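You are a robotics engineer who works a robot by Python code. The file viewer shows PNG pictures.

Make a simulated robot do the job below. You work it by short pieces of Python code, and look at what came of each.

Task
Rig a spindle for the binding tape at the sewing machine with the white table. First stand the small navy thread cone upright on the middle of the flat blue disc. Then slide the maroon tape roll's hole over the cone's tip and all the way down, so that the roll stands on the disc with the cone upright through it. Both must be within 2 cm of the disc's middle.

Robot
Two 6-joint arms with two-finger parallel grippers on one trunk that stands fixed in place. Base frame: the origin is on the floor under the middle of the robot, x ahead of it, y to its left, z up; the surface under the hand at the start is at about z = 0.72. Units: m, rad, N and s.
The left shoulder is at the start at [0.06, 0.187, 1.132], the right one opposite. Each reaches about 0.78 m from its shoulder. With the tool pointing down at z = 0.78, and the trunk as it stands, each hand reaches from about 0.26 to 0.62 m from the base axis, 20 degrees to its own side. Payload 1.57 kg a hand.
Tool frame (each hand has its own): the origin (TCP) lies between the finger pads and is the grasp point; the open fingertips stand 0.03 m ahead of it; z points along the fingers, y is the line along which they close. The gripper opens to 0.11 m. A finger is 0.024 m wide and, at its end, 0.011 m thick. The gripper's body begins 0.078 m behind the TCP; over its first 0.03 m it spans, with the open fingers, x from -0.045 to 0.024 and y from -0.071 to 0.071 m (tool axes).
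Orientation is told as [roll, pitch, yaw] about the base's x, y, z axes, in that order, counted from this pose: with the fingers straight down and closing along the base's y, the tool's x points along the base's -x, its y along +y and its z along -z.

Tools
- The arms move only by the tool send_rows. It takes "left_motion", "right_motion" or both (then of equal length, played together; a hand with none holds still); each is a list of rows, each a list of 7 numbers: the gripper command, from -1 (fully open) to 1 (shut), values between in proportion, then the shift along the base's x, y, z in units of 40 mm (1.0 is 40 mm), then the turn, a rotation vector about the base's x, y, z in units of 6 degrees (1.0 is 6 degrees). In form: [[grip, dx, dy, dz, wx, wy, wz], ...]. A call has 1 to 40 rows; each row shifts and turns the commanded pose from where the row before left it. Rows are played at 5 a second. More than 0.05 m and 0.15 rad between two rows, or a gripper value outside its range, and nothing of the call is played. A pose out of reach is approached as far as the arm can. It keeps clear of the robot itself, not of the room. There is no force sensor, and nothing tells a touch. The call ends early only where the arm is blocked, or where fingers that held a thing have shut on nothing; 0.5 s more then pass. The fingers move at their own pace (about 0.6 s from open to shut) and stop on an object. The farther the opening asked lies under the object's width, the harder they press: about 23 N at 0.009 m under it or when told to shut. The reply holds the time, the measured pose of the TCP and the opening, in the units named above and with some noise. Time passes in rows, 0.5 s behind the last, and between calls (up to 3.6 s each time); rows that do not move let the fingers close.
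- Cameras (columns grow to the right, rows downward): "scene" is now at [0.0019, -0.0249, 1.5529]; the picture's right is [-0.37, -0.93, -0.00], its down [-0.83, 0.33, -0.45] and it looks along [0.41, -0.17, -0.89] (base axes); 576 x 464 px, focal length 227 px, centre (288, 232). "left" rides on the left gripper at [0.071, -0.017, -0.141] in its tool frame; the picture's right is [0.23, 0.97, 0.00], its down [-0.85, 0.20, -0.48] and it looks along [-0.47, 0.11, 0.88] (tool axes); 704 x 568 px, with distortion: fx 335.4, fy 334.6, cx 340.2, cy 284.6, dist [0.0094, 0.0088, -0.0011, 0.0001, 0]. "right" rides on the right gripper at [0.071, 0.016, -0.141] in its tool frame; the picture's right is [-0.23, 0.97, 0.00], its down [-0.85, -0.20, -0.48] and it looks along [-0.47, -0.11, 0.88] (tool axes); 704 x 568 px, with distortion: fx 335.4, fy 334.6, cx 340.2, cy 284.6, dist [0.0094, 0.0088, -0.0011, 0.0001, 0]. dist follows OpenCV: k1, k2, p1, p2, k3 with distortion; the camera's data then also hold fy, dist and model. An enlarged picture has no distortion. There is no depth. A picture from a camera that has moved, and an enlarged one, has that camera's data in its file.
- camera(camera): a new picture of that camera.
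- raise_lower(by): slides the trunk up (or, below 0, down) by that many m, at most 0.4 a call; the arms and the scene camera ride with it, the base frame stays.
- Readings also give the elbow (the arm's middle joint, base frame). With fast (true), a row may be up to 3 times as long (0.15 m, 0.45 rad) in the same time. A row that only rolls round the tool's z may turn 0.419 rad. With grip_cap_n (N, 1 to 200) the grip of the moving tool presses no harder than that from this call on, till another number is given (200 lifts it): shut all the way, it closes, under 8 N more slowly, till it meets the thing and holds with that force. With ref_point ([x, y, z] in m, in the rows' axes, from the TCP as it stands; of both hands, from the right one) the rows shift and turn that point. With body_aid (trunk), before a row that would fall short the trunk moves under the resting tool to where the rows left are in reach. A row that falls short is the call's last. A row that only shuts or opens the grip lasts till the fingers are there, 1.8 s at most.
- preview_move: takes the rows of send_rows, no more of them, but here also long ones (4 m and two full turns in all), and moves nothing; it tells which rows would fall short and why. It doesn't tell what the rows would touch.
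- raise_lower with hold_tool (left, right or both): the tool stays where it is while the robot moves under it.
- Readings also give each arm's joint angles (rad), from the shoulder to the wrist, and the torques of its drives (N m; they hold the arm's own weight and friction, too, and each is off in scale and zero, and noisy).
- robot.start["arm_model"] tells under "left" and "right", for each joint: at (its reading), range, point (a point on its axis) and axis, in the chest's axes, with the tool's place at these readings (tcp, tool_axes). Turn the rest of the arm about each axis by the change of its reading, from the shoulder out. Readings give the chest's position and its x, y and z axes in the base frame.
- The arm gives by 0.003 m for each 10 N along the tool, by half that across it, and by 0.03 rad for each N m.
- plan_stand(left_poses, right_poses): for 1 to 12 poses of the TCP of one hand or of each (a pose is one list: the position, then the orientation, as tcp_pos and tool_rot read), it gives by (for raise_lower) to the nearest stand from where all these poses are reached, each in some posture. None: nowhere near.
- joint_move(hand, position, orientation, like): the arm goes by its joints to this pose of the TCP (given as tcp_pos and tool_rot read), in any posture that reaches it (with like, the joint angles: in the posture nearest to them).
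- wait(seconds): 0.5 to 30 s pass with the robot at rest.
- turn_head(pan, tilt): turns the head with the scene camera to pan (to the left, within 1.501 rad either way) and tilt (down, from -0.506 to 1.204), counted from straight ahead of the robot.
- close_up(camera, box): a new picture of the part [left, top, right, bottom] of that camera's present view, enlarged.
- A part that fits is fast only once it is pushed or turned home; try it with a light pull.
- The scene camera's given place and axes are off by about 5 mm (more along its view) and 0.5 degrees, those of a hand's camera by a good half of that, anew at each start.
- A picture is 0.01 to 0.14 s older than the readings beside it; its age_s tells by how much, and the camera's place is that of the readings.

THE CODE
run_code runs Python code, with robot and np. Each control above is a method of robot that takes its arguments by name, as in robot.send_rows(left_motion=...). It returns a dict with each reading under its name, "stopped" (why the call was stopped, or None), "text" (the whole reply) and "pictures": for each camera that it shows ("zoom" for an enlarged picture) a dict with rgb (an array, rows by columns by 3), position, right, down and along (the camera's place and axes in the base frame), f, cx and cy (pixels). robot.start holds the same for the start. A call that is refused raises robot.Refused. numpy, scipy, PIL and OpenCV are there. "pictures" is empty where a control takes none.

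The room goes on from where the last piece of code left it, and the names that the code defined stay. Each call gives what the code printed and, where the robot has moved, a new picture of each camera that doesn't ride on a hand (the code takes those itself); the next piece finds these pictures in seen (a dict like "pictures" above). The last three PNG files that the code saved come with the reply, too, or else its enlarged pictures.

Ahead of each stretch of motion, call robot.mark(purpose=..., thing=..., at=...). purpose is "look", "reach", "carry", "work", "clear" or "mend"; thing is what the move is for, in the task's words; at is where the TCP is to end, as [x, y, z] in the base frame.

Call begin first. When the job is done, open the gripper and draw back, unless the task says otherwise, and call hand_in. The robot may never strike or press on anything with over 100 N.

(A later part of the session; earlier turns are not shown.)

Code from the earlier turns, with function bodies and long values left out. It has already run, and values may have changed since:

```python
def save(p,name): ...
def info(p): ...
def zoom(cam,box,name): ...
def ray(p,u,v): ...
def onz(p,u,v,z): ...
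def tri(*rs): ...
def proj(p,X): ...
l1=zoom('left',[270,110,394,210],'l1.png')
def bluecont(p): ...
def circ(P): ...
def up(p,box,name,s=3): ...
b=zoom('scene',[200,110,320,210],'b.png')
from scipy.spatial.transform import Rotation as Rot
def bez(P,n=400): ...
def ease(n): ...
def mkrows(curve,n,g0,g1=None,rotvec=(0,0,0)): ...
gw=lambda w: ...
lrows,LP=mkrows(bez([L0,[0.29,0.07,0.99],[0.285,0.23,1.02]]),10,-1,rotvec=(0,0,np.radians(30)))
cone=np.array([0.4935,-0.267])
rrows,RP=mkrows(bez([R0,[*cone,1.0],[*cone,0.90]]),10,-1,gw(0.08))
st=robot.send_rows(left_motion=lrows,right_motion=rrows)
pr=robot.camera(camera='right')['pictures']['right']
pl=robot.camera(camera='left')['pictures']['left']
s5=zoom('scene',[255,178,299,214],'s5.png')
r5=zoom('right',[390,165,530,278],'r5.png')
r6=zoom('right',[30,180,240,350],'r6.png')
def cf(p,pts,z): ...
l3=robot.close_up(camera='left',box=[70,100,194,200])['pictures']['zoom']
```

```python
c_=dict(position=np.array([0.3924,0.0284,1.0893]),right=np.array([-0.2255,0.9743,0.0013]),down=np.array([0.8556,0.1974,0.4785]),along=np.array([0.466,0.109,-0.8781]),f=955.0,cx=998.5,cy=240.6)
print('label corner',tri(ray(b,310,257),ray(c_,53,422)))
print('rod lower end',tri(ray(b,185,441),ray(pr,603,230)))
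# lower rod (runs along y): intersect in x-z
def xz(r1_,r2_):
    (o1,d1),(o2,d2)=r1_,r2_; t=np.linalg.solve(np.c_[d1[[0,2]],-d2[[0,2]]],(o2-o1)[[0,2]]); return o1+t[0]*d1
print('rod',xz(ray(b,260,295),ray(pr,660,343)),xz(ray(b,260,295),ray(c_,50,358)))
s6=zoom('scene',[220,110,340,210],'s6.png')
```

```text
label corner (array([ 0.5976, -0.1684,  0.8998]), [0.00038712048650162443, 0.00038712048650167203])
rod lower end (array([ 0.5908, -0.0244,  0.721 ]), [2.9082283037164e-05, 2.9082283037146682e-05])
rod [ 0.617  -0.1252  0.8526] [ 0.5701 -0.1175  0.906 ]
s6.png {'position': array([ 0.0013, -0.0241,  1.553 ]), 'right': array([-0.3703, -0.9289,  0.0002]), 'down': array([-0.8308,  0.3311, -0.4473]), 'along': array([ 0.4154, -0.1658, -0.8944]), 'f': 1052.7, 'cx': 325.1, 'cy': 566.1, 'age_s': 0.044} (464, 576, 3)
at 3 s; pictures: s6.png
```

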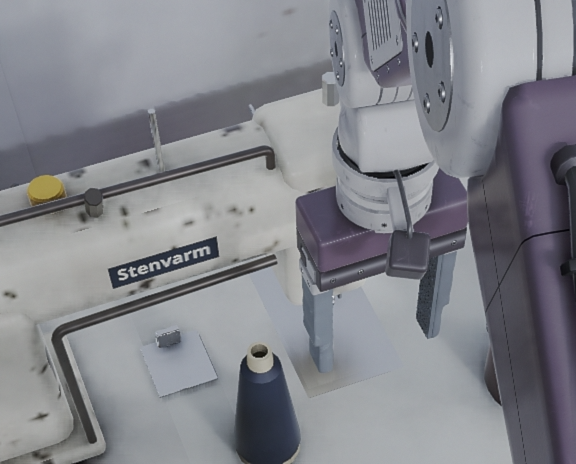

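```python
cone=np.array([0.531,-0.179])
R0=np.array(st['right_tcp_pos'])
G=np.array([cone[0]-0.006,cone[1],0.829]); ax=np.array([np.sin(np.radians(15)),0,-np.cos(np.radians(15))])
pre=G-0.062*ax
rrows,RP=mkrows(bez([R0,[0.495,-0.235,0.915],pre-0.03*ax,pre]),6,gw(0.08),rotvec=(0,-np.radians(15),0))
print(RP); pv=robot.preview_move(right_motion=rrows)['text']; print(pv)
assert 'every row' in pv
robot.mark(purpose='reach',thing='small navy thread cone',at=list(map(float,G)))
st=robot.send_rows(right_motion=rrows); print(st['text'])
pr=robot.camera(camera='right')['pictures']['right']; save(pr,'r.png'); print(info(pr))
r4=zoom('right',[230,110,450,310],'r4.png')
```

```text
[[ 0.4937 -0.2667  0.9003]
 [ 0.4942 -0.2575  0.904 ]
 [ 0.4955 -0.2398  0.9088]
 [ 0.498  -0.2175  0.9111]
 [ 0.5017 -0.1954  0.9082]
 [ 0.5062 -0.1813  0.898 ]
 [ 0.509  -0.179   0.8889]]
every row is in reach
time_s: 5.0
left_tcp_pos: [0.2848, 0.2319, 1.0189]
left_tool_rot: [0.002, 0.003, 0.524]
left_grip_width: 0.1101
left_joint angles: [0.197, -0.017, 0.0, 2.382, 0.0, 0.778, 0.328]
left_joint torques: [-0.33, -3.01, 0.02, -5.04, 0.12, -0.04, 0.01]
left_elbow: [0.0882, 0.1955, 1.4181]
right_tcp_pos: [0.5074, -0.1766, 0.8902]
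right_tool_rot: [-0.001, -0.259, 0.0]
right_grip_width: 0.0809
right_joint angles: [-0.028, 0.752, 0.0, 1.812, -0.028, 0.316, 0.052]
right_joint torques: [0.45, -12.94, 0.11, -2.52, -0.08, -0.37, 0.01]
right_elbow: [0.2792, -0.1814, 1.3186]
right joints allow a turn about the tool's z of: [2.967, -2.967]
trunk travel left (down, up): [-0.66, 0.33]
chest position: [0.0009, 0.0003, 1.1315]
chest axes: [[1.0, 0.0, -0.001], [0.0, 1.0, 0.0], [0.001, 0.0, 1.0]]
head pan, tilt: [-0.379, 1.107]
{'position': array([ 0.4033, -0.1598,  1.006 ]), 'right': array([0.2205, 0.9737, 0.0576]), 'down': array([ 0.7032, -0.1996,  0.6825]), 'along': array([ 0.676 , -0.1099, -0.7286]), 'f': 335.4, 'cx': 340.2, 'cy': 284.6, 'fy': 334.6, 'dist': array([ 0.0094,  0.0088, -0.0011,  0.0001,  0.    ]), 'model': 'radial', 'age_s': 0.034}
r4.png {'position': array([ 0.4033, -0.1598,  1.006 ]), 'right': array([0.2205, 0.9737, 0.0576]), 'down': array([ 0.7032, -0.1996,  0.6825]), 'along': array([ 0.676 , -0.1099, -0.7286]), 'f': 956.6, 'cx': 352.5, 'cy': 496.8, 'age_s': 0.034} (570, 704, 3)
at 5 s; pictures: scene, r.png, r4.png
```

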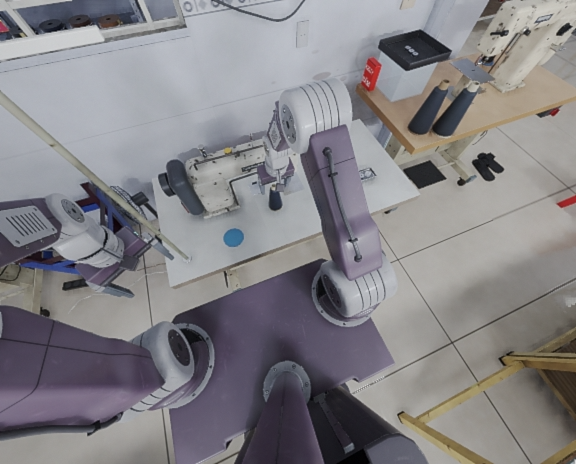

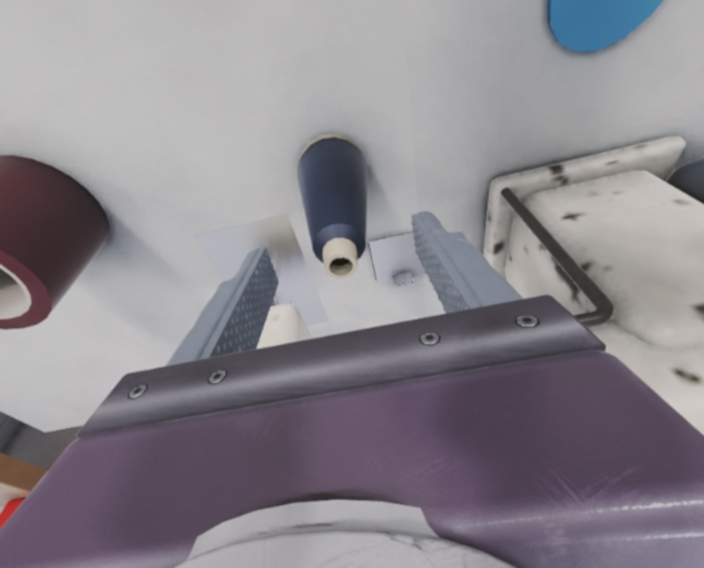

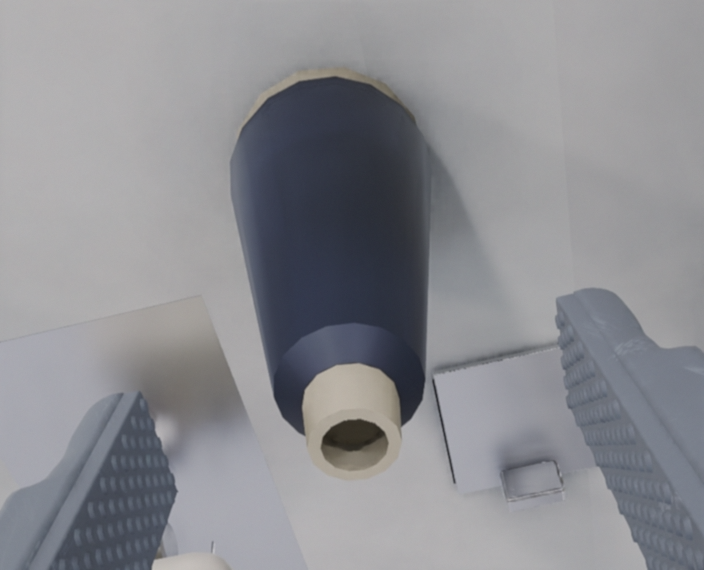

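```python
print('tip',tri(ray(r4,354.5,445),ray(r5,516,504)), onz(r4,354.5,445,0.851))
print(cf(r4,[(240,130),(262,95),(297,72),(340,68),(382,83),(412,114)],0.715))
def toolR(rot): return Rot.from_euler('xyz',rot).as_matrix()@np.diag([-1,1,-1])
def tool2base(s,p,h='right'): return np.array(s[h+'_tcp_pos'])+toolR(s[h+'_tool_rot'])@np.array(p)
def base2tool(s,X,h='right'): return toolR(s[h+'_tool_rot']).T@(np.array(X)-np.array(s[h+'_tcp_pos']))
def ontoolz(s,p,u,v,z):
    o,d=ray(p,u,v); o=base2tool(s,o); d=toolR(s['right_tool_rot']).T@d; return o+d*(z-o[2])/d[2]
print(ontoolz(st,r4,140,392,0.03),ontoolz(st,r4,557,298,0.03),ontoolz(st,r4,176,490,0.03))
```

```text
tip (array([ 0.5296, -0.1793,  0.8536]), [0.0006218779417693901, 0.0006218779417694905]) [ 0.5326 -0.1795  0.851 ]
[ 0.5316 -0.179   0.0295  0.0001]
[ 0.0125 -0.0383  0.03  ] [0.0126 0.0409 0.03  ] [-0.0092 -0.0383  0.03  ]
at 5 s; pictures: none, as the robot has not moved
```

```python
cone=np.array([0.530,-0.180])
G=np.array([cone[0]-0.006,cone[1],0.829])
R0=np.array(st['right_tcp_pos'])
rrows,RP=mkrows(bez([R0,G]),5,gw(0.08),gw(0.064))
rrows+= [[1,0,0,0,0,0,0]]
robot.mark(purpose='reach',thing='small navy thread cone',at=list(map(float,G)))
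st=robot.send_rows(right_motion=rrows); print(st['text'])
pr=robot.camera(camera='right')['pictures']['right']; save(pr,'r.png'); print(info(pr))
stG=st; prG=pr
s6=zoom('scene',[240,160,320,225],'s6.png')
```

```text
time_s: 7.3
left_tcp_pos: [0.2848, 0.2314, 1.0192]
left_tool_rot: [0.003, 0.003, 0.524]
left_grip_width: 0.1101
left_joint angles: [0.194, -0.019, 0.0, 2.382, 0.0, 0.78, 0.33]
left_joint torques: [-0.22, -3.23, -0.02, -5.04, 0.17, -0.05, 0.02]
left_elbow: [0.0836, 0.1904, 1.4199]
right_tcp_pos: [0.5258, -0.1813, 0.8278]
right_tool_rot: [-0.002, -0.262, 0.0]
right_grip_width: 0.0419
right_joint angles: [-0.014, 0.955, 0.0, 1.689, -0.026, 0.234, 0.038]
right_joint torques: [0.43, -13.4, 0.12, -1.83, -0.01, -0.34, -0.02]
right_elbow: [0.3131, -0.1853, 1.2692]
right joints allow a turn about the tool's z of: [2.967, -2.967]
trunk travel left (down, up): [-0.66, 0.33]
chest position: [0.0011, 0.0003, 1.1315]
chest axes: [[1.0, 0.0, -0.0011], [0.0, 1.0, 0.0], [0.0011, 0.0, 1.0]]
head pan, tilt: [-0.379, 1.107]
{'position': array([ 0.4228, -0.1655,  0.9451]), 'right': array([0.2199, 0.9739, 0.0564]), 'down': array([ 0.7026, -0.1982,  0.6834]), 'along': array([ 0.6768, -0.1106, -0.7279]), 'f': 335.4, 'cx': 340.2, 'cy': 284.6, 'fy': 334.6, 'dist': array([ 0.0094,  0.0088, -0.0011,  0.0001,  0.    ]), 'model': 'radial', 'age_s': 0.028}
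s6.png {'position': array([ 0.0015, -0.0238,  1.553 ]), 'right': array([-0.3704, -0.9289,  0.0004]), 'down': array([-0.8309,  0.3311, -0.4473]), 'along': array([ 0.4153, -0.166 , -0.8944]), 'f': 1619.6, 'cx': 345.1, 'cy': 514.0, 'age_s': 0.038} (464, 576, 3)
at 7 s; pictures: scene, r.png, s6.png
```

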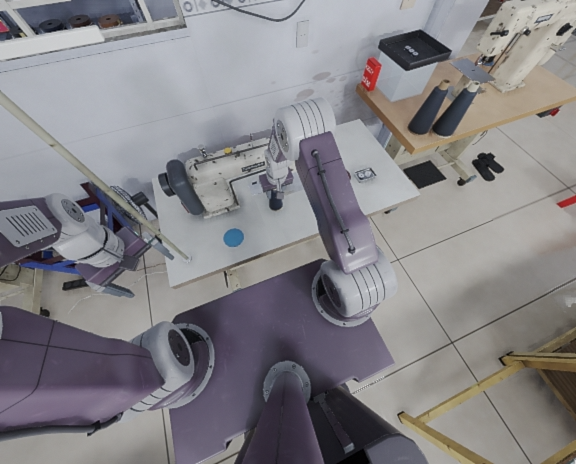

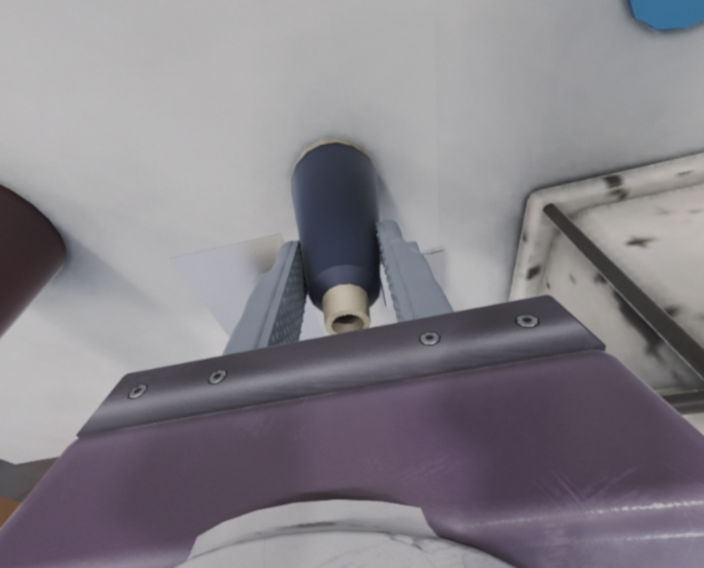

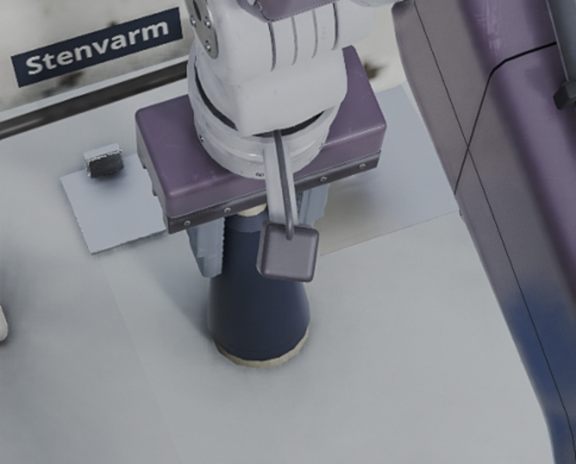

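```python
rG=zoom('right',[230,120,450,340],'rG.png')
disc=np.array([0.452,0.0315])
yaw=np.radians(29)
Pp=np.array([disc[0]-0.005*np.cos(yaw),disc[1]-0.005*np.sin(yaw),0.831])
R0=np.array(st['right_tcp_pos'])
rrows,RP=mkrows(bez([R0,R0+[-0.02,0,0.06],[0.44,-0.02,0.89],Pp+[0,0,0.02]]),11,1,rotvec=(0,0,yaw))
print(RP); pv=robot.preview_move(right_motion=rrows)['text']; print(pv)
assert 'every row' in pv
robot.mark(purpose='carry',thing='small navy thread cone',at=list(map(float,Pp)))
st=robot.send_rows(right_motion=rrows); print(st['text'])
r4=zoom('right',[230,120,450,340],'r4.png')
l4=zoom('left',[0,90,180,235],'l4.png')
```

```text
rG.png {'position': array([ 0.4228, -0.1655,  0.9451]), 'right': array([0.2199, 0.9739, 0.0564]), 'down': array([ 0.7026, -0.1982,  0.6834]), 'along': array([ 0.6768, -0.1106, -0.7279]), 'f': 868.8, 'cx': 352.5, 'cy': 425.5, 'age_s': 0.028} (570, 704, 3)
[[ 0.5258 -0.1813  0.8278]
 [ 0.5221 -0.1799  0.8371]
 [ 0.5143 -0.1717  0.8506]
 [ 0.5036 -0.1544  0.8627]
 [ 0.4916 -0.1306  0.8711]
 [ 0.4796 -0.1029  0.8758]
 [ 0.4686 -0.0735  0.8771]
 [ 0.4592 -0.0445  0.8753]
 [ 0.4522 -0.0177  0.8708]
 [ 0.4481  0.0047  0.8642]
 [ 0.447   0.0207  0.8567]
 [ 0.4476  0.0291  0.851 ]]
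every row is in reach
time_s: 10.5
left_tcp_pos: [0.2846, 0.2322, 1.0191]
left_tool_rot: [0.002, 0.003, 0.524]
left_grip_width: 0.1101
left_joint angles: [0.194, -0.019, 0.0, 2.382, 0.0, 0.78, 0.33]
left_joint torques: [-0.63, -3.1, 0.13, -4.68, 0.19, -0.09, -0.02]
left_elbow: [0.0836, 0.1904, 1.4199]
right_tcp_pos: [0.4464, 0.0301, 0.8531]
right_tool_rot: [0.001, -0.259, 0.503]
right_grip_width: 0.0419
right_joint angles: [-0.513, 0.845, 0.0, 1.822, -0.005, 0.213, 0.016]
right_joint torques: [0.78, -12.65, 0.27, -2.59, -0.03, -0.36, 0.0]
right_elbow: [0.2658, -0.0722, 1.2975]
right joints allow a turn about the tool's z of: [2.967, -2.967]
trunk travel left (down, up): [-0.66, 0.33]
chest position: [0.0005, 0.0009, 1.132]
chest axes: [[1.0, 0.0, -0.001], [0.0, 1.0, -0.0008], [0.001, 0.0008, 1.0]]
head pan, tilt: [-0.379, 1.107]
r4.png {'position': array([ 0.3473, -0.006 ,  0.97  ]), 'right': array([-0.2771,  0.959 ,  0.0604]), 'down': array([0.713 , 0.163 , 0.6819]), 'along': array([ 0.6442,  0.232 , -0.7289]), 'f': 868.8, 'cx': 352.5, 'cy': 425.5, 'age_s': 0.045} (570, 704, 3)
l4.png {'position': array([0.2313, 0.1851, 1.1599]), 'right': array([-0.6845,  0.729 ,  0.0031]), 'down': array([0.643 , 0.6016, 0.474 ]), 'along': array([ 0.3438,  0.3265, -0.8805]), 'f': 1321.1, 'cx': 1322.4, 'cy': 760.5, 'age_s': 0.037} (570, 704, 3)
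at 10 s; pictures: scene, rG.png, r4.png, l4.png
```

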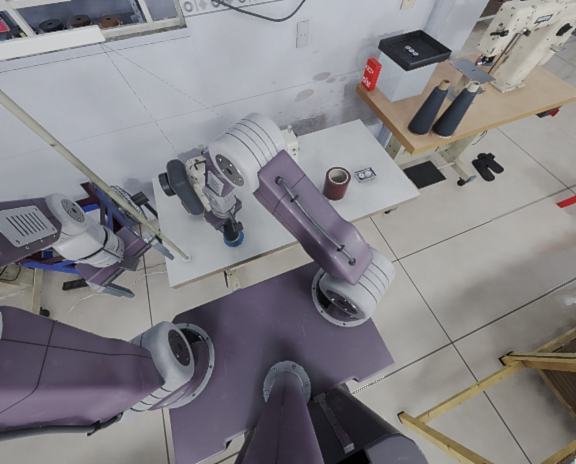

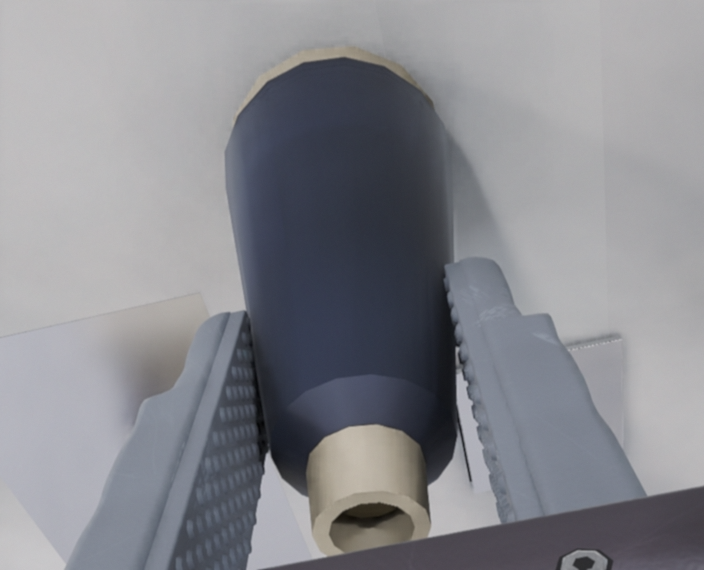

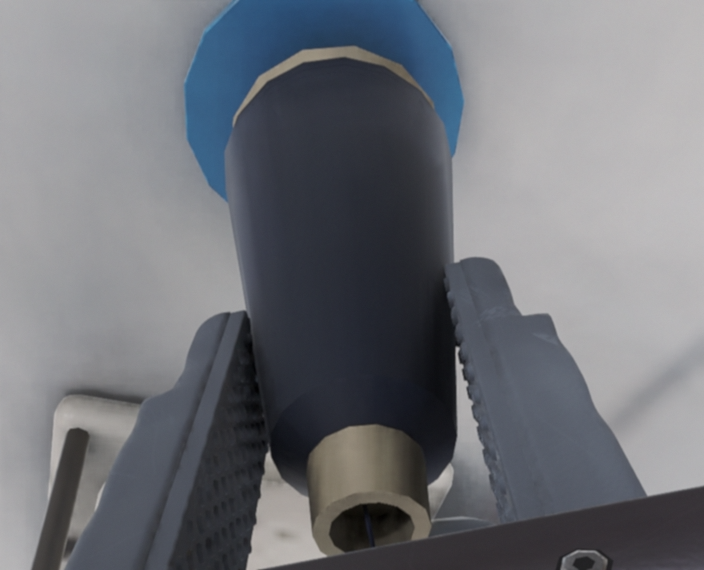

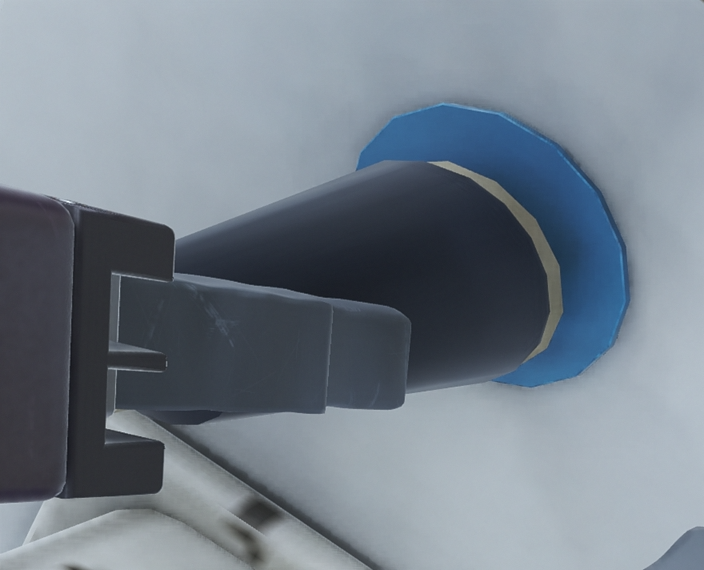

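```python
r7=zoom('right',[230,70,450,250],'r7.png')
for zt in (0.712,0.715):
    zc=zt+0.0253
    print('r cone',cf(r4,[(234,118),(258,77),(302,50),(353,45),(402,65),(433,102)],zc),'disc',cf(r4,[(205,32),(184,82),(188,137),(211,185),(452,47),(463,103),(455,152)],zt+0.003))
    print('l cone',cf(l4,[(453,162),(496,183),(534,219),(559,266),(562,310),(547,346)],zc),'disc',cf(l4,[(361,151),(392,119),(443,103),(499,115),(555,147),(598,194),(622,247),(625,301),(608,346),(574,375),(530,386)],zt+0.003))
```

```text
r7.png {'position': array([ 0.3473, -0.006 ,  0.97  ]), 'right': array([-0.2771,  0.959 ,  0.0604]), 'down': array([0.713 , 0.163 , 0.6819]), 'along': array([ 0.6442,  0.232 , -0.7289]), 'f': 1067.6, 'cx': 352.5, 'cy': 679.6, 'age_s': 0.045} (570, 704, 3)
r cone [0.4523 0.0343 0.0301 0.    ] disc [0.4525 0.0318 0.0421 0.0002]
l cone [0.4519 0.0358 0.0305 0.0001] disc [0.4517 0.0326 0.0419 0.0002]
r cone [0.451  0.0338 0.0297 0.    ] disc [0.4512 0.0313 0.0416 0.0002]
l cone [0.4503 0.0369 0.0303 0.0001] disc [0.4502 0.0337 0.0416 0.0002]
at 10 s; pictures: r7.png
```

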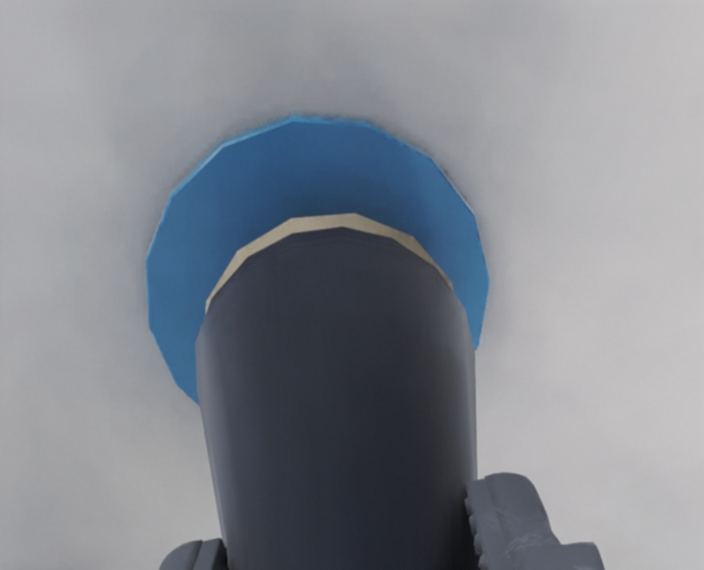

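```python
C=np.array([0.4474,0.028,0.8509])
T=np.array([0.447,0.027,0.8300])
rrows,RP=mkrows(bez([C,T]),4,1)
robot.mark(purpose='carry',thing='small navy thread cone',at=list(map(float,T)))
st=robot.send_rows(right_motion=rrows); print(st['text']); C=T
r4=zoom('right',[230,100,450,340],'r4.png')
l4=zoom('left',[0,90,180,235],'l4.png')
```

```text
time_s: 11.6
left_tcp_pos: [0.2834, 0.232, 1.0198]
left_tool_rot: [0.002, 0.003, 0.524]
left_grip_width: 0.1101
left_joint angles: [0.194, -0.019, 0.0, 2.382, 0.0, 0.78, 0.33]
left_joint torques: [-0.14, -2.62, -0.39, -4.98, 0.2, -0.07, -0.02]
left_elbow: [0.0836, 0.1904, 1.4199]
right_tcp_pos: [0.4446, 0.0269, 0.8336]
right_tool_rot: [-0.001, -0.264, 0.502]
right_grip_width: 0.0419
right_joint angles: [-0.508, 0.899, 0.0, 1.819, -0.012, 0.159, 0.017]
right_joint torques: [0.59, -11.16, 0.13, -1.04, -0.15, -0.03, 0.1]
right_elbow: [0.2735, -0.0672, 1.2812]
right joints allow a turn about the tool's z of: [2.967, -2.967]
trunk travel left (down, up): [-0.66, 0.33]
chest position: [-0.0003, 0.0015, 1.1308]
chest axes: [[1.0, 0.0, -0.0003], [0.0, 1.0, -0.0007], [0.0003, 0.0007, 1.0]]
head pan, tilt: [-0.379, 1.107]
r4.png {'position': array([ 0.3452, -0.009 ,  0.9502]), 'right': array([-0.2753,  0.9596,  0.0572]), 'down': array([0.7104, 0.163 , 0.6847]), 'along': array([ 0.6477,  0.2291, -0.7266]), 'f': 797.4, 'cx': 352.4, 'cy': 437.3, 'age_s': 0.046} (570, 704, 3)
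l4.png {'position': array([0.23  , 0.183 , 1.1599]), 'right': array([-0.6847,  0.7288,  0.0007]), 'down': array([0.6409, 0.6017, 0.4767]), 'along': array([ 0.3469,  0.3269, -0.8791]), 'f': 1321.1, 'cx': 1322.4, 'cy': 760.5, 'age_s': 0.038} (570, 704, 3)
at 12 s; pictures: scene, r4.png, l4.png
```

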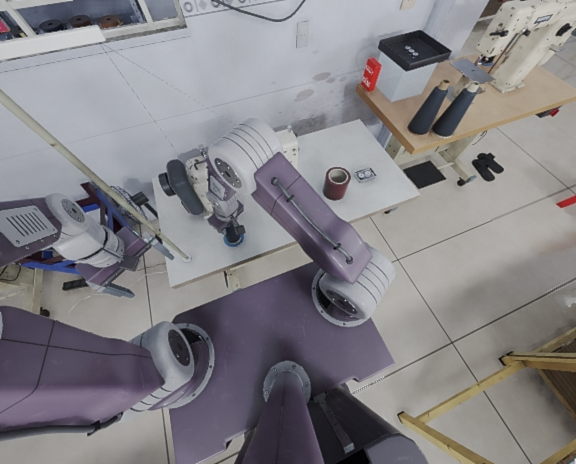

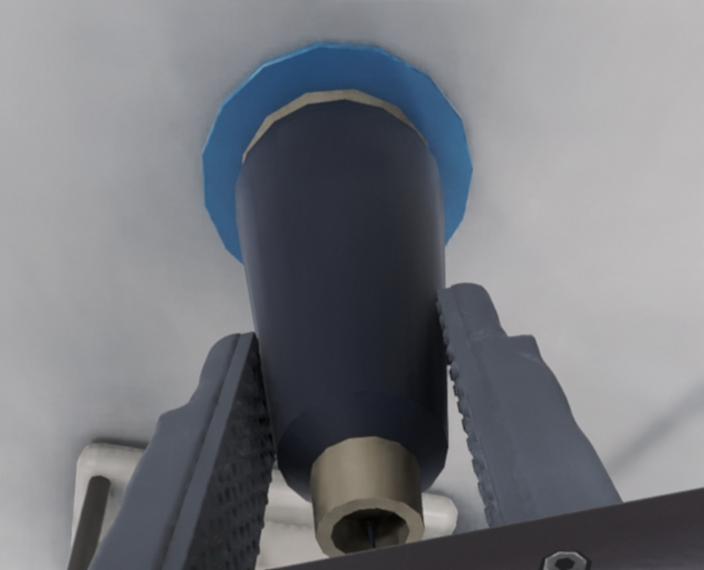

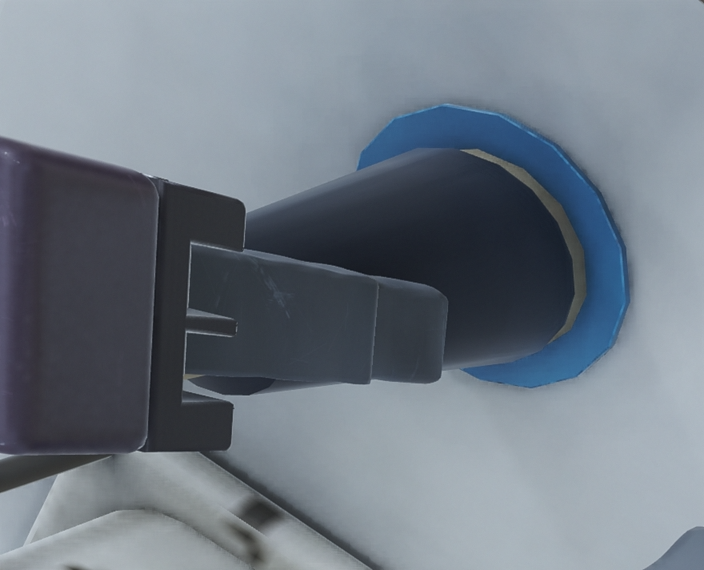

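```python
T=C+np.array([-0.008,-0.005,0.075])
rrows,RP=mkrows(bez([C,T]),4,gw(0.075),-1)
rrows=[[gw(0.075),0,0,0,0,0,0]]+rrows
robot.mark(purpose='clear',thing='small navy thread cone',at=list(map(float,T)))
st=robot.send_rows(right_motion=rrows); print(st['right_tcp_pos'],st['stopped']); C=T
stC=st
rC=zoom('right',[230,100,450,320],'rC.png')
sR=zoom('scene',[310,158,370,206],'sR.png')
lC=zoom('left',[0,90,180,235],'lC.png')
```

```text
[0.4367, 0.0228, 0.9075] None
rC.png {'position': array([ 0.3375, -0.0131,  1.0233]), 'right': array([-0.2771,  0.9591,  0.0565]), 'down': array([0.7088, 0.1644, 0.686 ]), 'along': array([ 0.6487,  0.2302, -0.7254]), 'f': 870.4, 'cx': 352.5, 'cy': 477.4, 'age_s': 0.046} (570, 704, 3)
sR.png {'position': array([ 0.0009, -0.0228,  1.553 ]), 'right': array([-0.3703, -0.9289,  0.0008]), 'down': array([-0.8307,  0.3308, -0.4478]), 'along': array([ 0.4157, -0.1665, -0.8941]), 'f': 2178.1, 'cx': -211.2, 'cy': 712.0, 'age_s': 0.023} (464, 576, 3)
lC.png {'position': array([0.2305, 0.1829, 1.1599]), 'right': array([-0.6847,  0.7288,  0.0012]), 'down': array([0.6413, 0.6017, 0.4761]), 'along': array([ 0.3462,  0.3268, -0.8793]), 'f': 1321.1, 'cx': 1322.4, 'cy': 760.5, 'age_s': 0.038} (570, 704, 3)
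at 13 s; pictures: scene, rC.png, sR.png, lC.png
```

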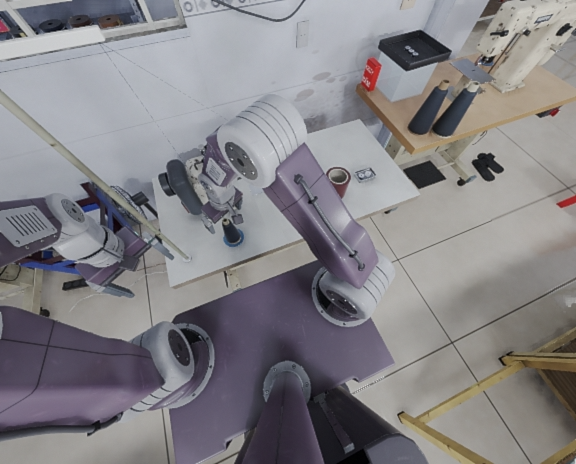

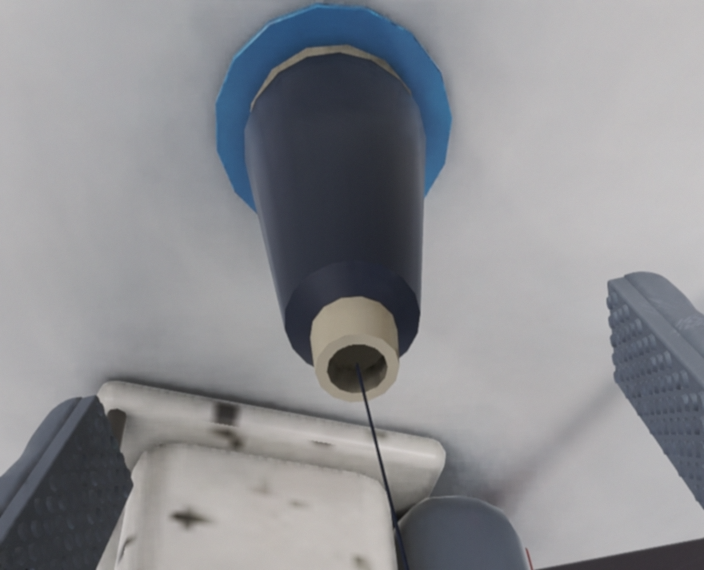

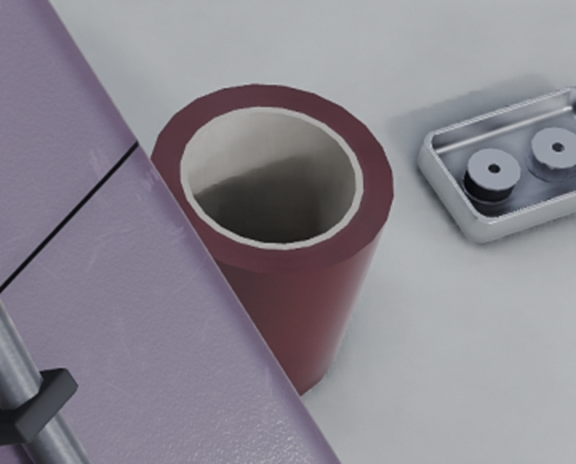

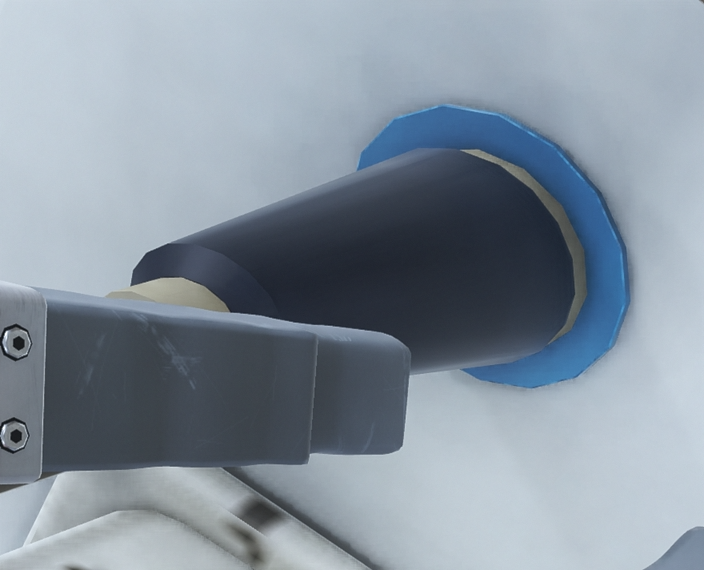

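```python
t1=zoom('scene',[70,20,330,250],'t1.png')
t2=zoom('scene',[195,185,275,255],'t2.png')
pl=robot.camera(camera='left')['pictures']['left']; save(pl,'l.png')
print(cf(rC,[(251,104),(271,68),(308,47),(350,45),(387,63),(411,94)],0.717),cf(rC,[(216,110),(231,60),(269,22),(319,4),(371,8),(416,34),(444,76),(451,122),(444,167),(217,152),(235,191)],0.717),onz(rC,357,368,0.856))
```

```text
t1.png {'position': array([ 0.0009, -0.0228,  1.553 ]), 'right': array([-0.3703, -0.9289,  0.0008]), 'down': array([-0.8307,  0.3308, -0.4478]), 'along': array([ 0.4157, -0.1665, -0.8941]), 'f': 457.7, 'cx': 465.5, 'cy': 427.7, 'age_s': 0.023} (464, 576, 3)
t2.png {'position': array([ 0.0009, -0.0228,  1.553 ]), 'right': array([-0.3703, -0.9289,  0.0008]), 'down': array([-0.8307,  0.3308, -0.4478]), 'along': array([ 0.4157, -0.1665, -0.8941]), 'f': 1503.9, 'cx': 639.3, 'cy': 311.5, 'age_s': 0.023} (464, 576, 3)
[0.4529 0.031  0.0301 0.0002] [0.4524 0.0314 0.0419 0.0003] [0.4526 0.0311 0.856 ]
at 13 s; pictures: t1.png, t2.png, l.png
```

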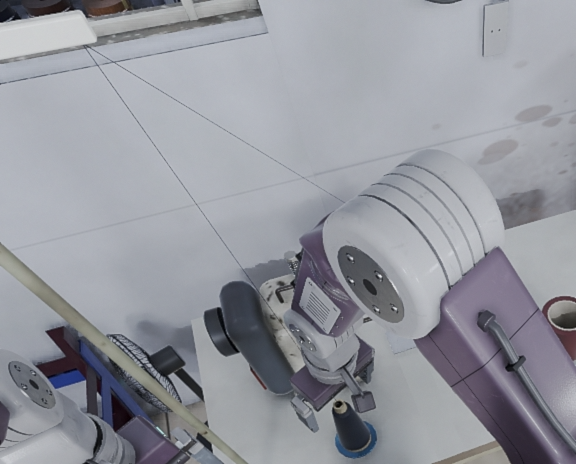

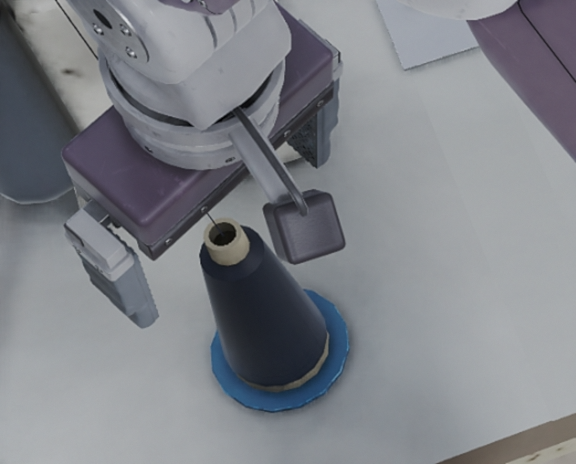

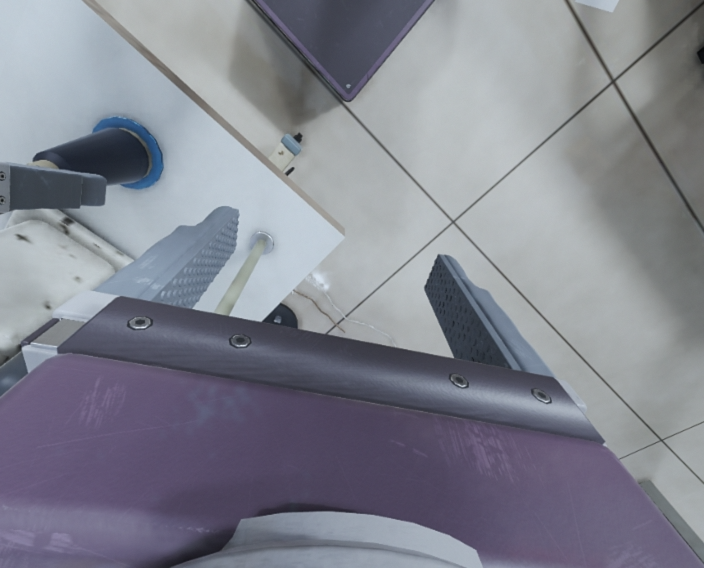

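```python
roll=np.array([0.506,-0.449])
T=np.array([*roll,0.862])
rv=(Rot.from_euler('xyz',[0,-np.radians(15),yaw]).inv()).as_rotvec()
rrows,RP=mkrows(bez([C,[0.41,-0.08,0.94],[0.49,-0.44,0.94],T]),15,-1,rotvec=rv)
print(RP, np.linalg.norm(np.diff(RP,axis=0),axis=1).max()); pv=robot.preview_move(right_motion=rrows)['text']; print(pv)
assert 'every row' in pv
robot.mark(purpose='reach',thing='maroon tape roll',at=[float(roll[0]),float(roll[1]),0.797])
st=robot.send_rows(right_motion=rrows); print(st['text']); C=T
pr=robot.camera(camera='right')['pictures']['right']; save(pr,'r.png')
r4=zoom('right',[200,120,480,346],'r4.png')
lC=zoom('left',[0,90,180,235],'lC.png')
```

```text
[[ 0.439   0.022   0.905 ]
 [ 0.4362  0.0097  0.9087]
 [ 0.4337 -0.0114  0.9136]
 [ 0.4327 -0.0401  0.9184]
 [ 0.4338 -0.075   0.9224]
 [ 0.4368 -0.1145  0.9254]
 [ 0.4416 -0.1574  0.9271]
 [ 0.448  -0.2021  0.9273]
 [ 0.4554 -0.2473  0.9259]
 [ 0.4637 -0.2915  0.9227]
 [ 0.4724 -0.3335  0.9176]
 [ 0.4811 -0.3716  0.9103]
 [ 0.4895 -0.4043  0.9006]
 [ 0.4971 -0.4295  0.8882]
 [ 0.5029 -0.4446  0.8739]
 [ 0.506  -0.449   0.862 ]] 0.04581496041512508
every row is in reach
time_s: 16.9
left_tcp_pos: [0.2844, 0.231, 1.0191]
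left_tool_rot: [0.003, 0.003, 0.524]
left_grip_width: 0.1101
left_joint angles: [0.195, -0.019, 0.0, 2.382, 0.0, 0.78, 0.33]
left_joint torques: [-0.69, -2.39, -0.01, -5.29, 0.18, -0.05, 0.06]
left_elbow: [0.0836, 0.1904, 1.4199]
right_tcp_pos: [0.5049, -0.4505, 0.8605]
right_tool_rot: [0.001, -0.001, 0.005]
right_grip_width: 0.1099
right_joint angles: [0.532, 1.225, 0.0, 0.85, 0.0, 1.066, -0.538]
right_joint torques: [0.05, -16.12, 0.0, -3.1, -0.16, -0.08, 0.04]
right_elbow: [0.3012, -0.3308, 1.1961]
right joints allow a turn about the tool's z of: [3.491, -2.443]
trunk travel left (down, up): [-0.66, 0.33]
chest position: [0.0017, -0.0008, 1.1308]
chest axes: [[1.0, 0.0, -0.001], [0.0, 1.0, 0.0007], [0.001, -0.0007, 1.0]]
head pan, tilt: [-0.379, 1.107]
r4.png {'position': array([ 0.4334, -0.4347,  1.001 ]), 'right': array([0.223 , 0.9748, 0.0026]), 'down': array([ 0.8563, -0.1971,  0.4774]), 'along': array([ 0.4659, -0.1042, -0.8787]), 'f': 844.8, 'cx': 352.4, 'cy': 414.1, 'age_s': 0.047} (570, 704, 3)
lC.png {'position': array([0.2318, 0.1821, 1.1597]), 'right': array([-0.6848,  0.7287,  0.0025]), 'down': array([0.6415, 0.6011, 0.4766]), 'along': array([ 0.3458,  0.3279, -0.8791]), 'f': 1321.1, 'cx': 1322.4, 'cy': 760.5, 'age_s': 0.039} (570, 704, 3)
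at 17 s; pictures: scene, r.png, r4.png, lC.png
```

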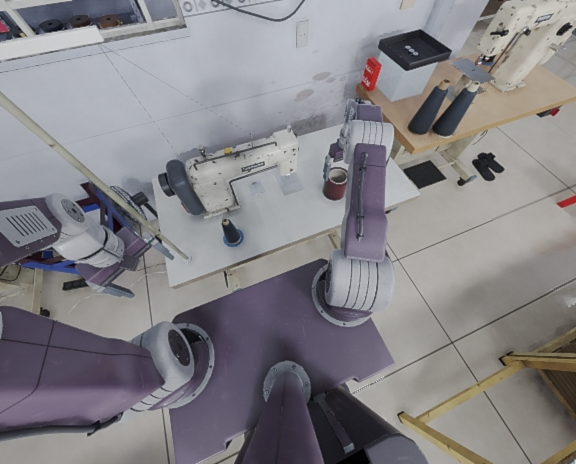

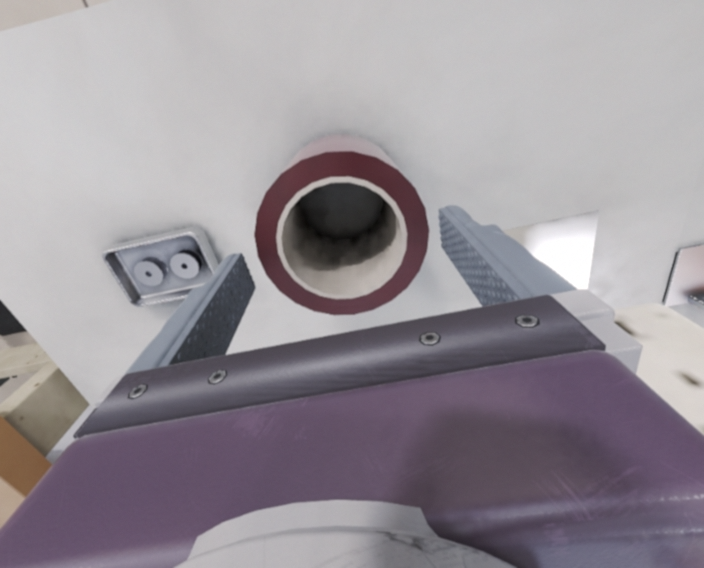

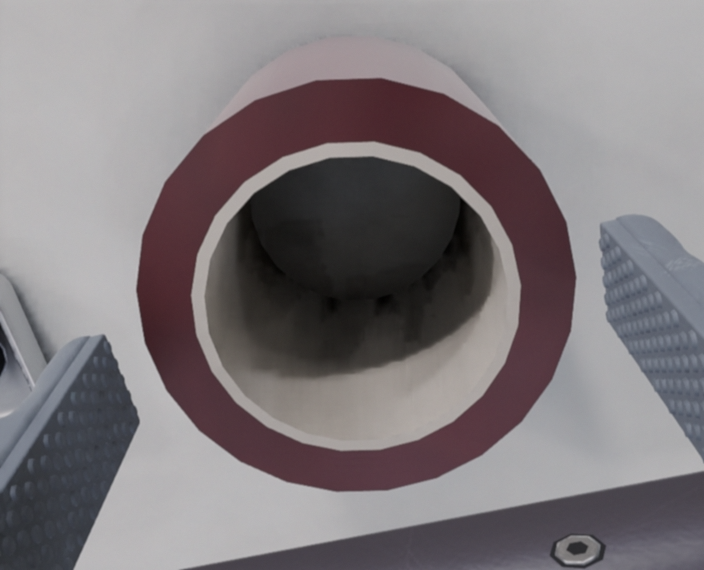

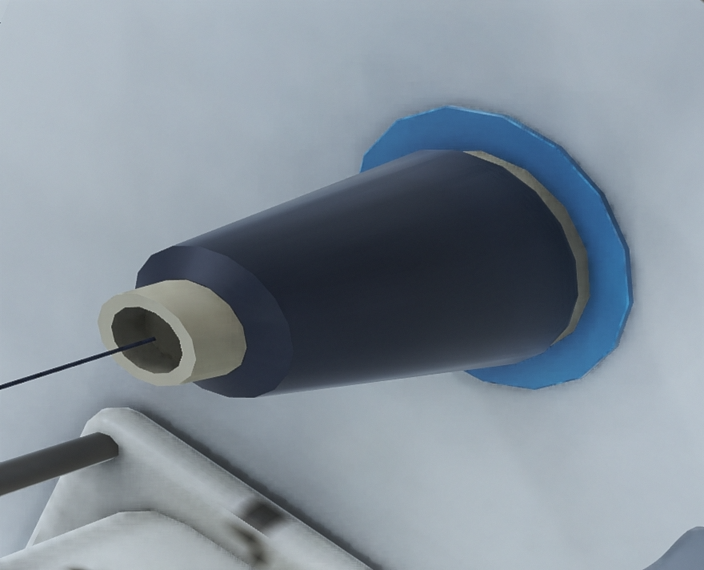

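```python
outer=[(137,288),(143,233),(165,181),(203,135),(256,100),(317,81),(381,78),(444,94),(498,125),(540,170),(566,222),(576,277),(569,331),(550,379),(519,421),(480,454),(435,477),(387,490),(337,491),(288,481),(242,460),(200,430),(168,389),(145,341)]
inner=[(205,297),(211,258),(229,221),(257,190),(293,168),(333,157),(376,156),(417,167),(454,189),(482,219),(500,256),(506,294),(502,331),(486,367),(463,397),(432,421),(396,435),(358,441),(319,436),(283,422),(251,399),(226,369),(210,334)]
for z in (0.81,0.814,0.818):
    o=cf(r4,outer,z); print(z,o,cf(r4,inner,z),base2tool(st,[o[0],o[1],z]))
print(ontoolz(st,r4,105,335,0.03),ontoolz(st,r4,140,421,0.03),ontoolz(st,r4,601,223,0.03),ontoolz(st,r4,606,317,0.03))
print('cone tip',tri(ray(rC,357,368),ray(lC,146,339),ray(t2,224,233)))
```

```text
0.81 [ 0.5068 -0.4501  0.0525  0.0002] [ 0.5069 -0.4501  0.0363  0.0002] [-0.0019  0.0003  0.0505]
0.814 [ 0.5053 -0.4497  0.0514  0.0002] [ 0.5054 -0.4498  0.0355  0.0002] [-0.0004  0.0008  0.0465]
0.818 [ 0.5038 -0.4494  0.0503  0.0002] [ 0.5038 -0.4495  0.0348  0.0002] [0.0011 0.0011 0.0425]
[ 0.0127 -0.0527  0.03  ] [-0.0094 -0.0526  0.03  ] [0.0128 0.0551 0.03  ] [-0.0081  0.0543  0.03  ]
cone tip (array([0.4508, 0.0328, 0.8573]), [0.002199080343770388, 0.0008071474532409431, 0.0028694245370876046])
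at 17 s; pictures: none, as the robot has not moved
```

```python
T=np.array([0.5058,-0.4499,0.797])
rrows,RP=mkrows(bez([C,[T[0],T[1],0.85],T]),6,-1)
rrows+=[[1,0,0,0,0,0,0]]
pv=robot.preview_move(right_motion=rrows)['text']; print(pv)
assert 'every row' in pv
robot.mark(purpose='reach',thing='maroon tape roll',at=list(map(float,T)))
st=robot.send_rows(right_motion=rrows); print(st['text']); C=T
stG=st
pr=robot.camera(camera='right')['pictures']['right']; save(pr,'r.png')
rG=zoom('right',[170,110,510,385],'rG.png')
sR=zoom('scene',[300,150,370,206],'sR.png')
```

```text
every row is in reach
time_s: 20.2
left_tcp_pos: [0.2845, 0.231, 1.0191]
left_tool_rot: [0.003, 0.003, 0.524]
left_grip_width: 0.1101
left_joint angles: [0.194, -0.019, 0.0, 2.382, 0.0, 0.78, 0.33]
left_joint torques: [-0.62, -3.36, -0.38, -4.94, 0.15, -0.06, -0.01]
left_elbow: [0.0836, 0.1904, 1.4199]
right_tcp_pos: [0.5046, -0.4502, 0.7971]
right_tool_rot: [0.001, 0.002, -0.003]
right_grip_width: 0.1019
right_joint angles: [0.532, 1.391, 0.0, 0.754, 0.0, 0.998, -0.529]
right_joint torques: [-0.52, -15.28, 0.03, -2.71, -0.03, -0.04, 0.04]
right_elbow: [0.3057, -0.3357, 1.1517]
right joints allow a turn about the tool's z of: [3.491, -2.443]
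trunk travel left (down, up): [-0.66, 0.33]
chest position: [0.0017, -0.0008, 1.1308]
chest axes: [[1.0, 0.0, -0.001], [0.0, 1.0, 0.0007], [0.001, -0.0007, 1.0]]
head pan, tilt: [-0.379, 1.107]
rG.png {'position': array([ 0.4347, -0.4342,  0.9378]), 'right': array([0.2311, 0.9729, 0.0014]), 'down': array([ 0.8542, -0.2036,  0.4784]), 'along': array([ 0.4657, -0.1093, -0.8781]), 'f': 695.1, 'cx': 352.3, 'cy': 360.9, 'age_s': 0.031} (570, 704, 3)
sR.png {'position': array([ 0.0014, -0.0249,  1.553 ]), 'right': array([-0.3704, -0.9289, -0.0003]), 'down': array([-0.8308,  0.3314, -0.4471]), 'along': array([ 0.4154, -0.1654, -0.8945]), 'f': 1866.9, 'cx': -98.7, 'cy': 676.3, 'age_s': 0.042} (464, 576, 3)
at 20 s; pictures: scene, r.png, rG.png, sR.png
```

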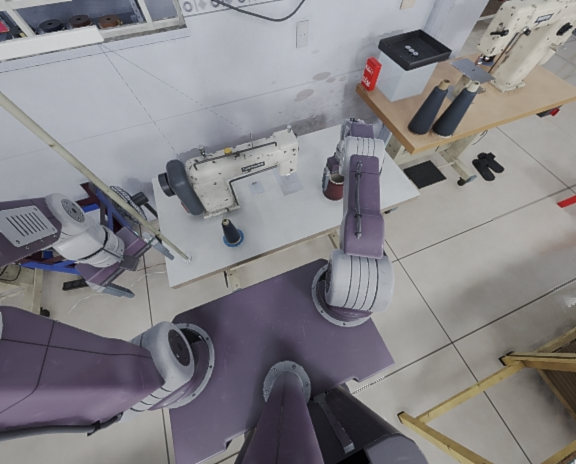

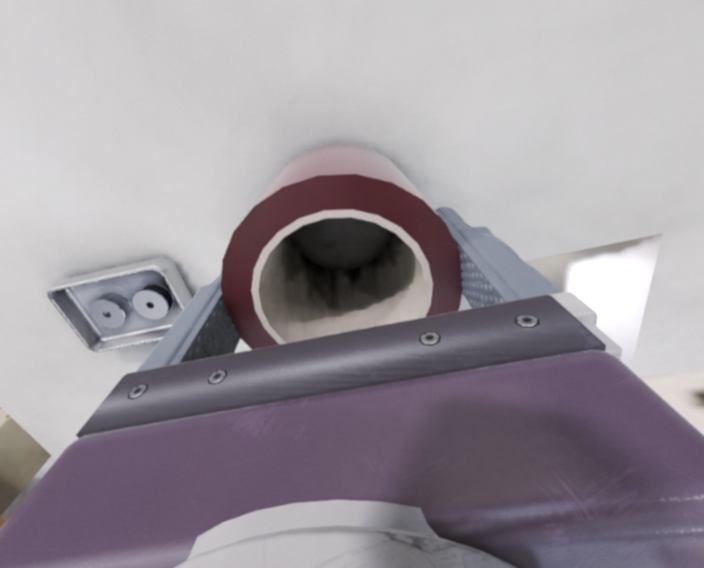

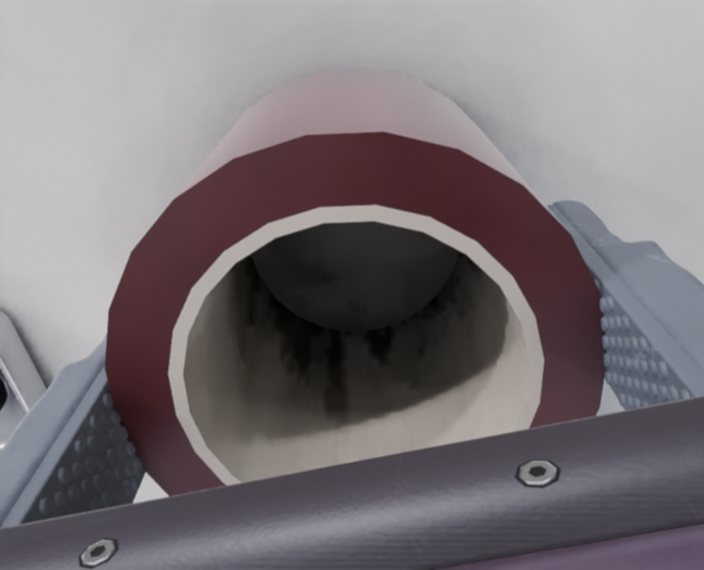

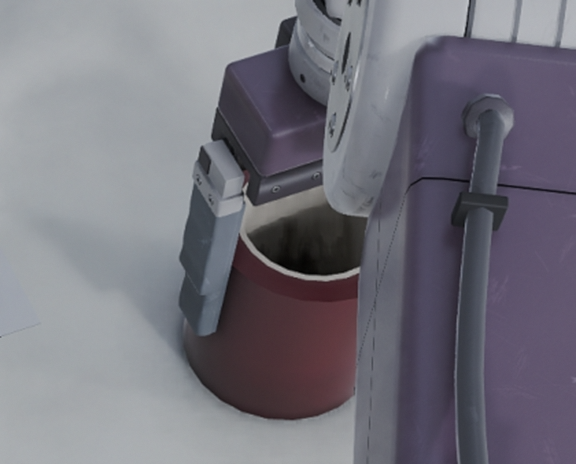

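```python
T=np.array([0.4515,0.030,0.960])
rrows,RP=mkrows(bez([C,C+[-0.005,0,0.13],[0.45,-0.25,0.99],[0.4515,0.0,1.005],T]),17,1)
print(RP, np.linalg.norm(np.diff(RP,axis=0),axis=1).max()); pv=robot.preview_move(right_motion=rrows)['text']; print(pv)
assert 'every row' in pv and RP[RP[:,1]>-0.09,2].min()>0.959
robot.mark(purpose='carry',thing='maroon tape roll',at=list(map(float,T)))
st=robot.send_rows(right_motion=rrows); print(st['text']); C=T
r4=zoom('right',[170,110,510,385],'r4.png')
s4=zoom('scene',[180,175,280,255],'s4.png')
l4=zoom('left',[0,70,220,248],'l4.png')
```

```text
[[ 0.5058 -0.4499  0.797 ]
 [ 0.5051 -0.4492  0.8095]
 [ 0.5034 -0.4449  0.8294]
 [ 0.5001 -0.4337  0.8537]
 [ 0.4952 -0.4135  0.8791]
 [ 0.4892 -0.3851  0.9027]
 [ 0.4829 -0.3501  0.9234]
 [ 0.4766 -0.3104  0.9407]
 [ 0.4708 -0.2678  0.9549]
 [ 0.4657 -0.2237  0.966 ]
 [ 0.4613 -0.1793  0.9743]
 [ 0.4578 -0.1361  0.9798]
 [ 0.4552 -0.0951  0.9827]
 [ 0.4533 -0.0577  0.983 ]
 [ 0.4522 -0.0249  0.9806]
 [ 0.4517  0.0017  0.9756]
 [ 0.4515  0.0206  0.9682]
 [ 0.4515  0.03    0.96  ]] 0.04581787585509516
every row is in reach
time_s: 24.7
left_tcp_pos: [0.2838, 0.2313, 1.0198]
left_tool_rot: [0.002, 0.003, 0.524]
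left_grip_width: 0.1101
left_joint angles: [0.194, -0.019, 0.0, 2.382, 0.0, 0.78, 0.33]
left_joint torques: [-0.55, -3.21, -0.15, -4.66, 0.17, -0.07, 0.01]
left_elbow: [0.0836, 0.1904, 1.4199]
right_tcp_pos: [0.4495, 0.0308, 0.9603]
right_tool_rot: [0.001, 0.004, -0.003]
right_grip_width: 0.1019
right_joint angles: [-0.508, 0.745, 0.0, 1.428, 0.003, 0.97, 0.51]
right_joint torques: [0.78, -13.89, 0.19, -3.23, -0.04, -0.05, 0.03]
right_elbow: [0.2548, -0.0814, 1.3209]
right joints allow a turn about the tool's z of: [2.443, -3.491]
trunk travel left (down, up): [-0.66, 0.33]
chest position: [0.0013, 0.0011, 1.1321]
chest axes: [[1.0, 0.0, -0.001], [0.0, 1.0, -0.0007], [0.001, 0.0007, 1.0]]
head pan, tilt: [-0.379, 1.107]
r4.png {'position': array([0.3776, 0.0456, 1.1014]), 'right': array([0.232 , 0.9727, 0.0012]), 'down': array([ 0.8556, -0.2047,  0.4756]), 'along': array([ 0.4629, -0.1093, -0.8796]), 'f': 695.1, 'cx': 352.3, 'cy': 360.9, 'age_s': 0.033} (570, 704, 3)
s4.png {'position': array([ 0.0014, -0.0226,  1.553 ]), 'right': array([-0.3703, -0.9289,  0.0011]), 'down': array([-0.8308,  0.3307, -0.4476]), 'along': array([ 0.4154, -0.1666, -0.8942]), 'f': 1306.8, 'cx': 622.1, 'cy': 329.9, 'age_s': 0.043} (464, 576, 3)
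l4.png {'position': array([0.2317, 0.1829, 1.1602]), 'right': array([-0.6849,  0.7287, -0.0011]), 'down': array([0.6405, 0.6028, 0.4757]), 'along': array([ 0.3473,  0.3251, -0.8796]), 'f': 1077.0, 'cx': 1079.7, 'cy': 684.0, 'age_s': 0.025} (570, 704, 3)
at 25 s; pictures: scene, r4.png, s4.png, l4.png
```

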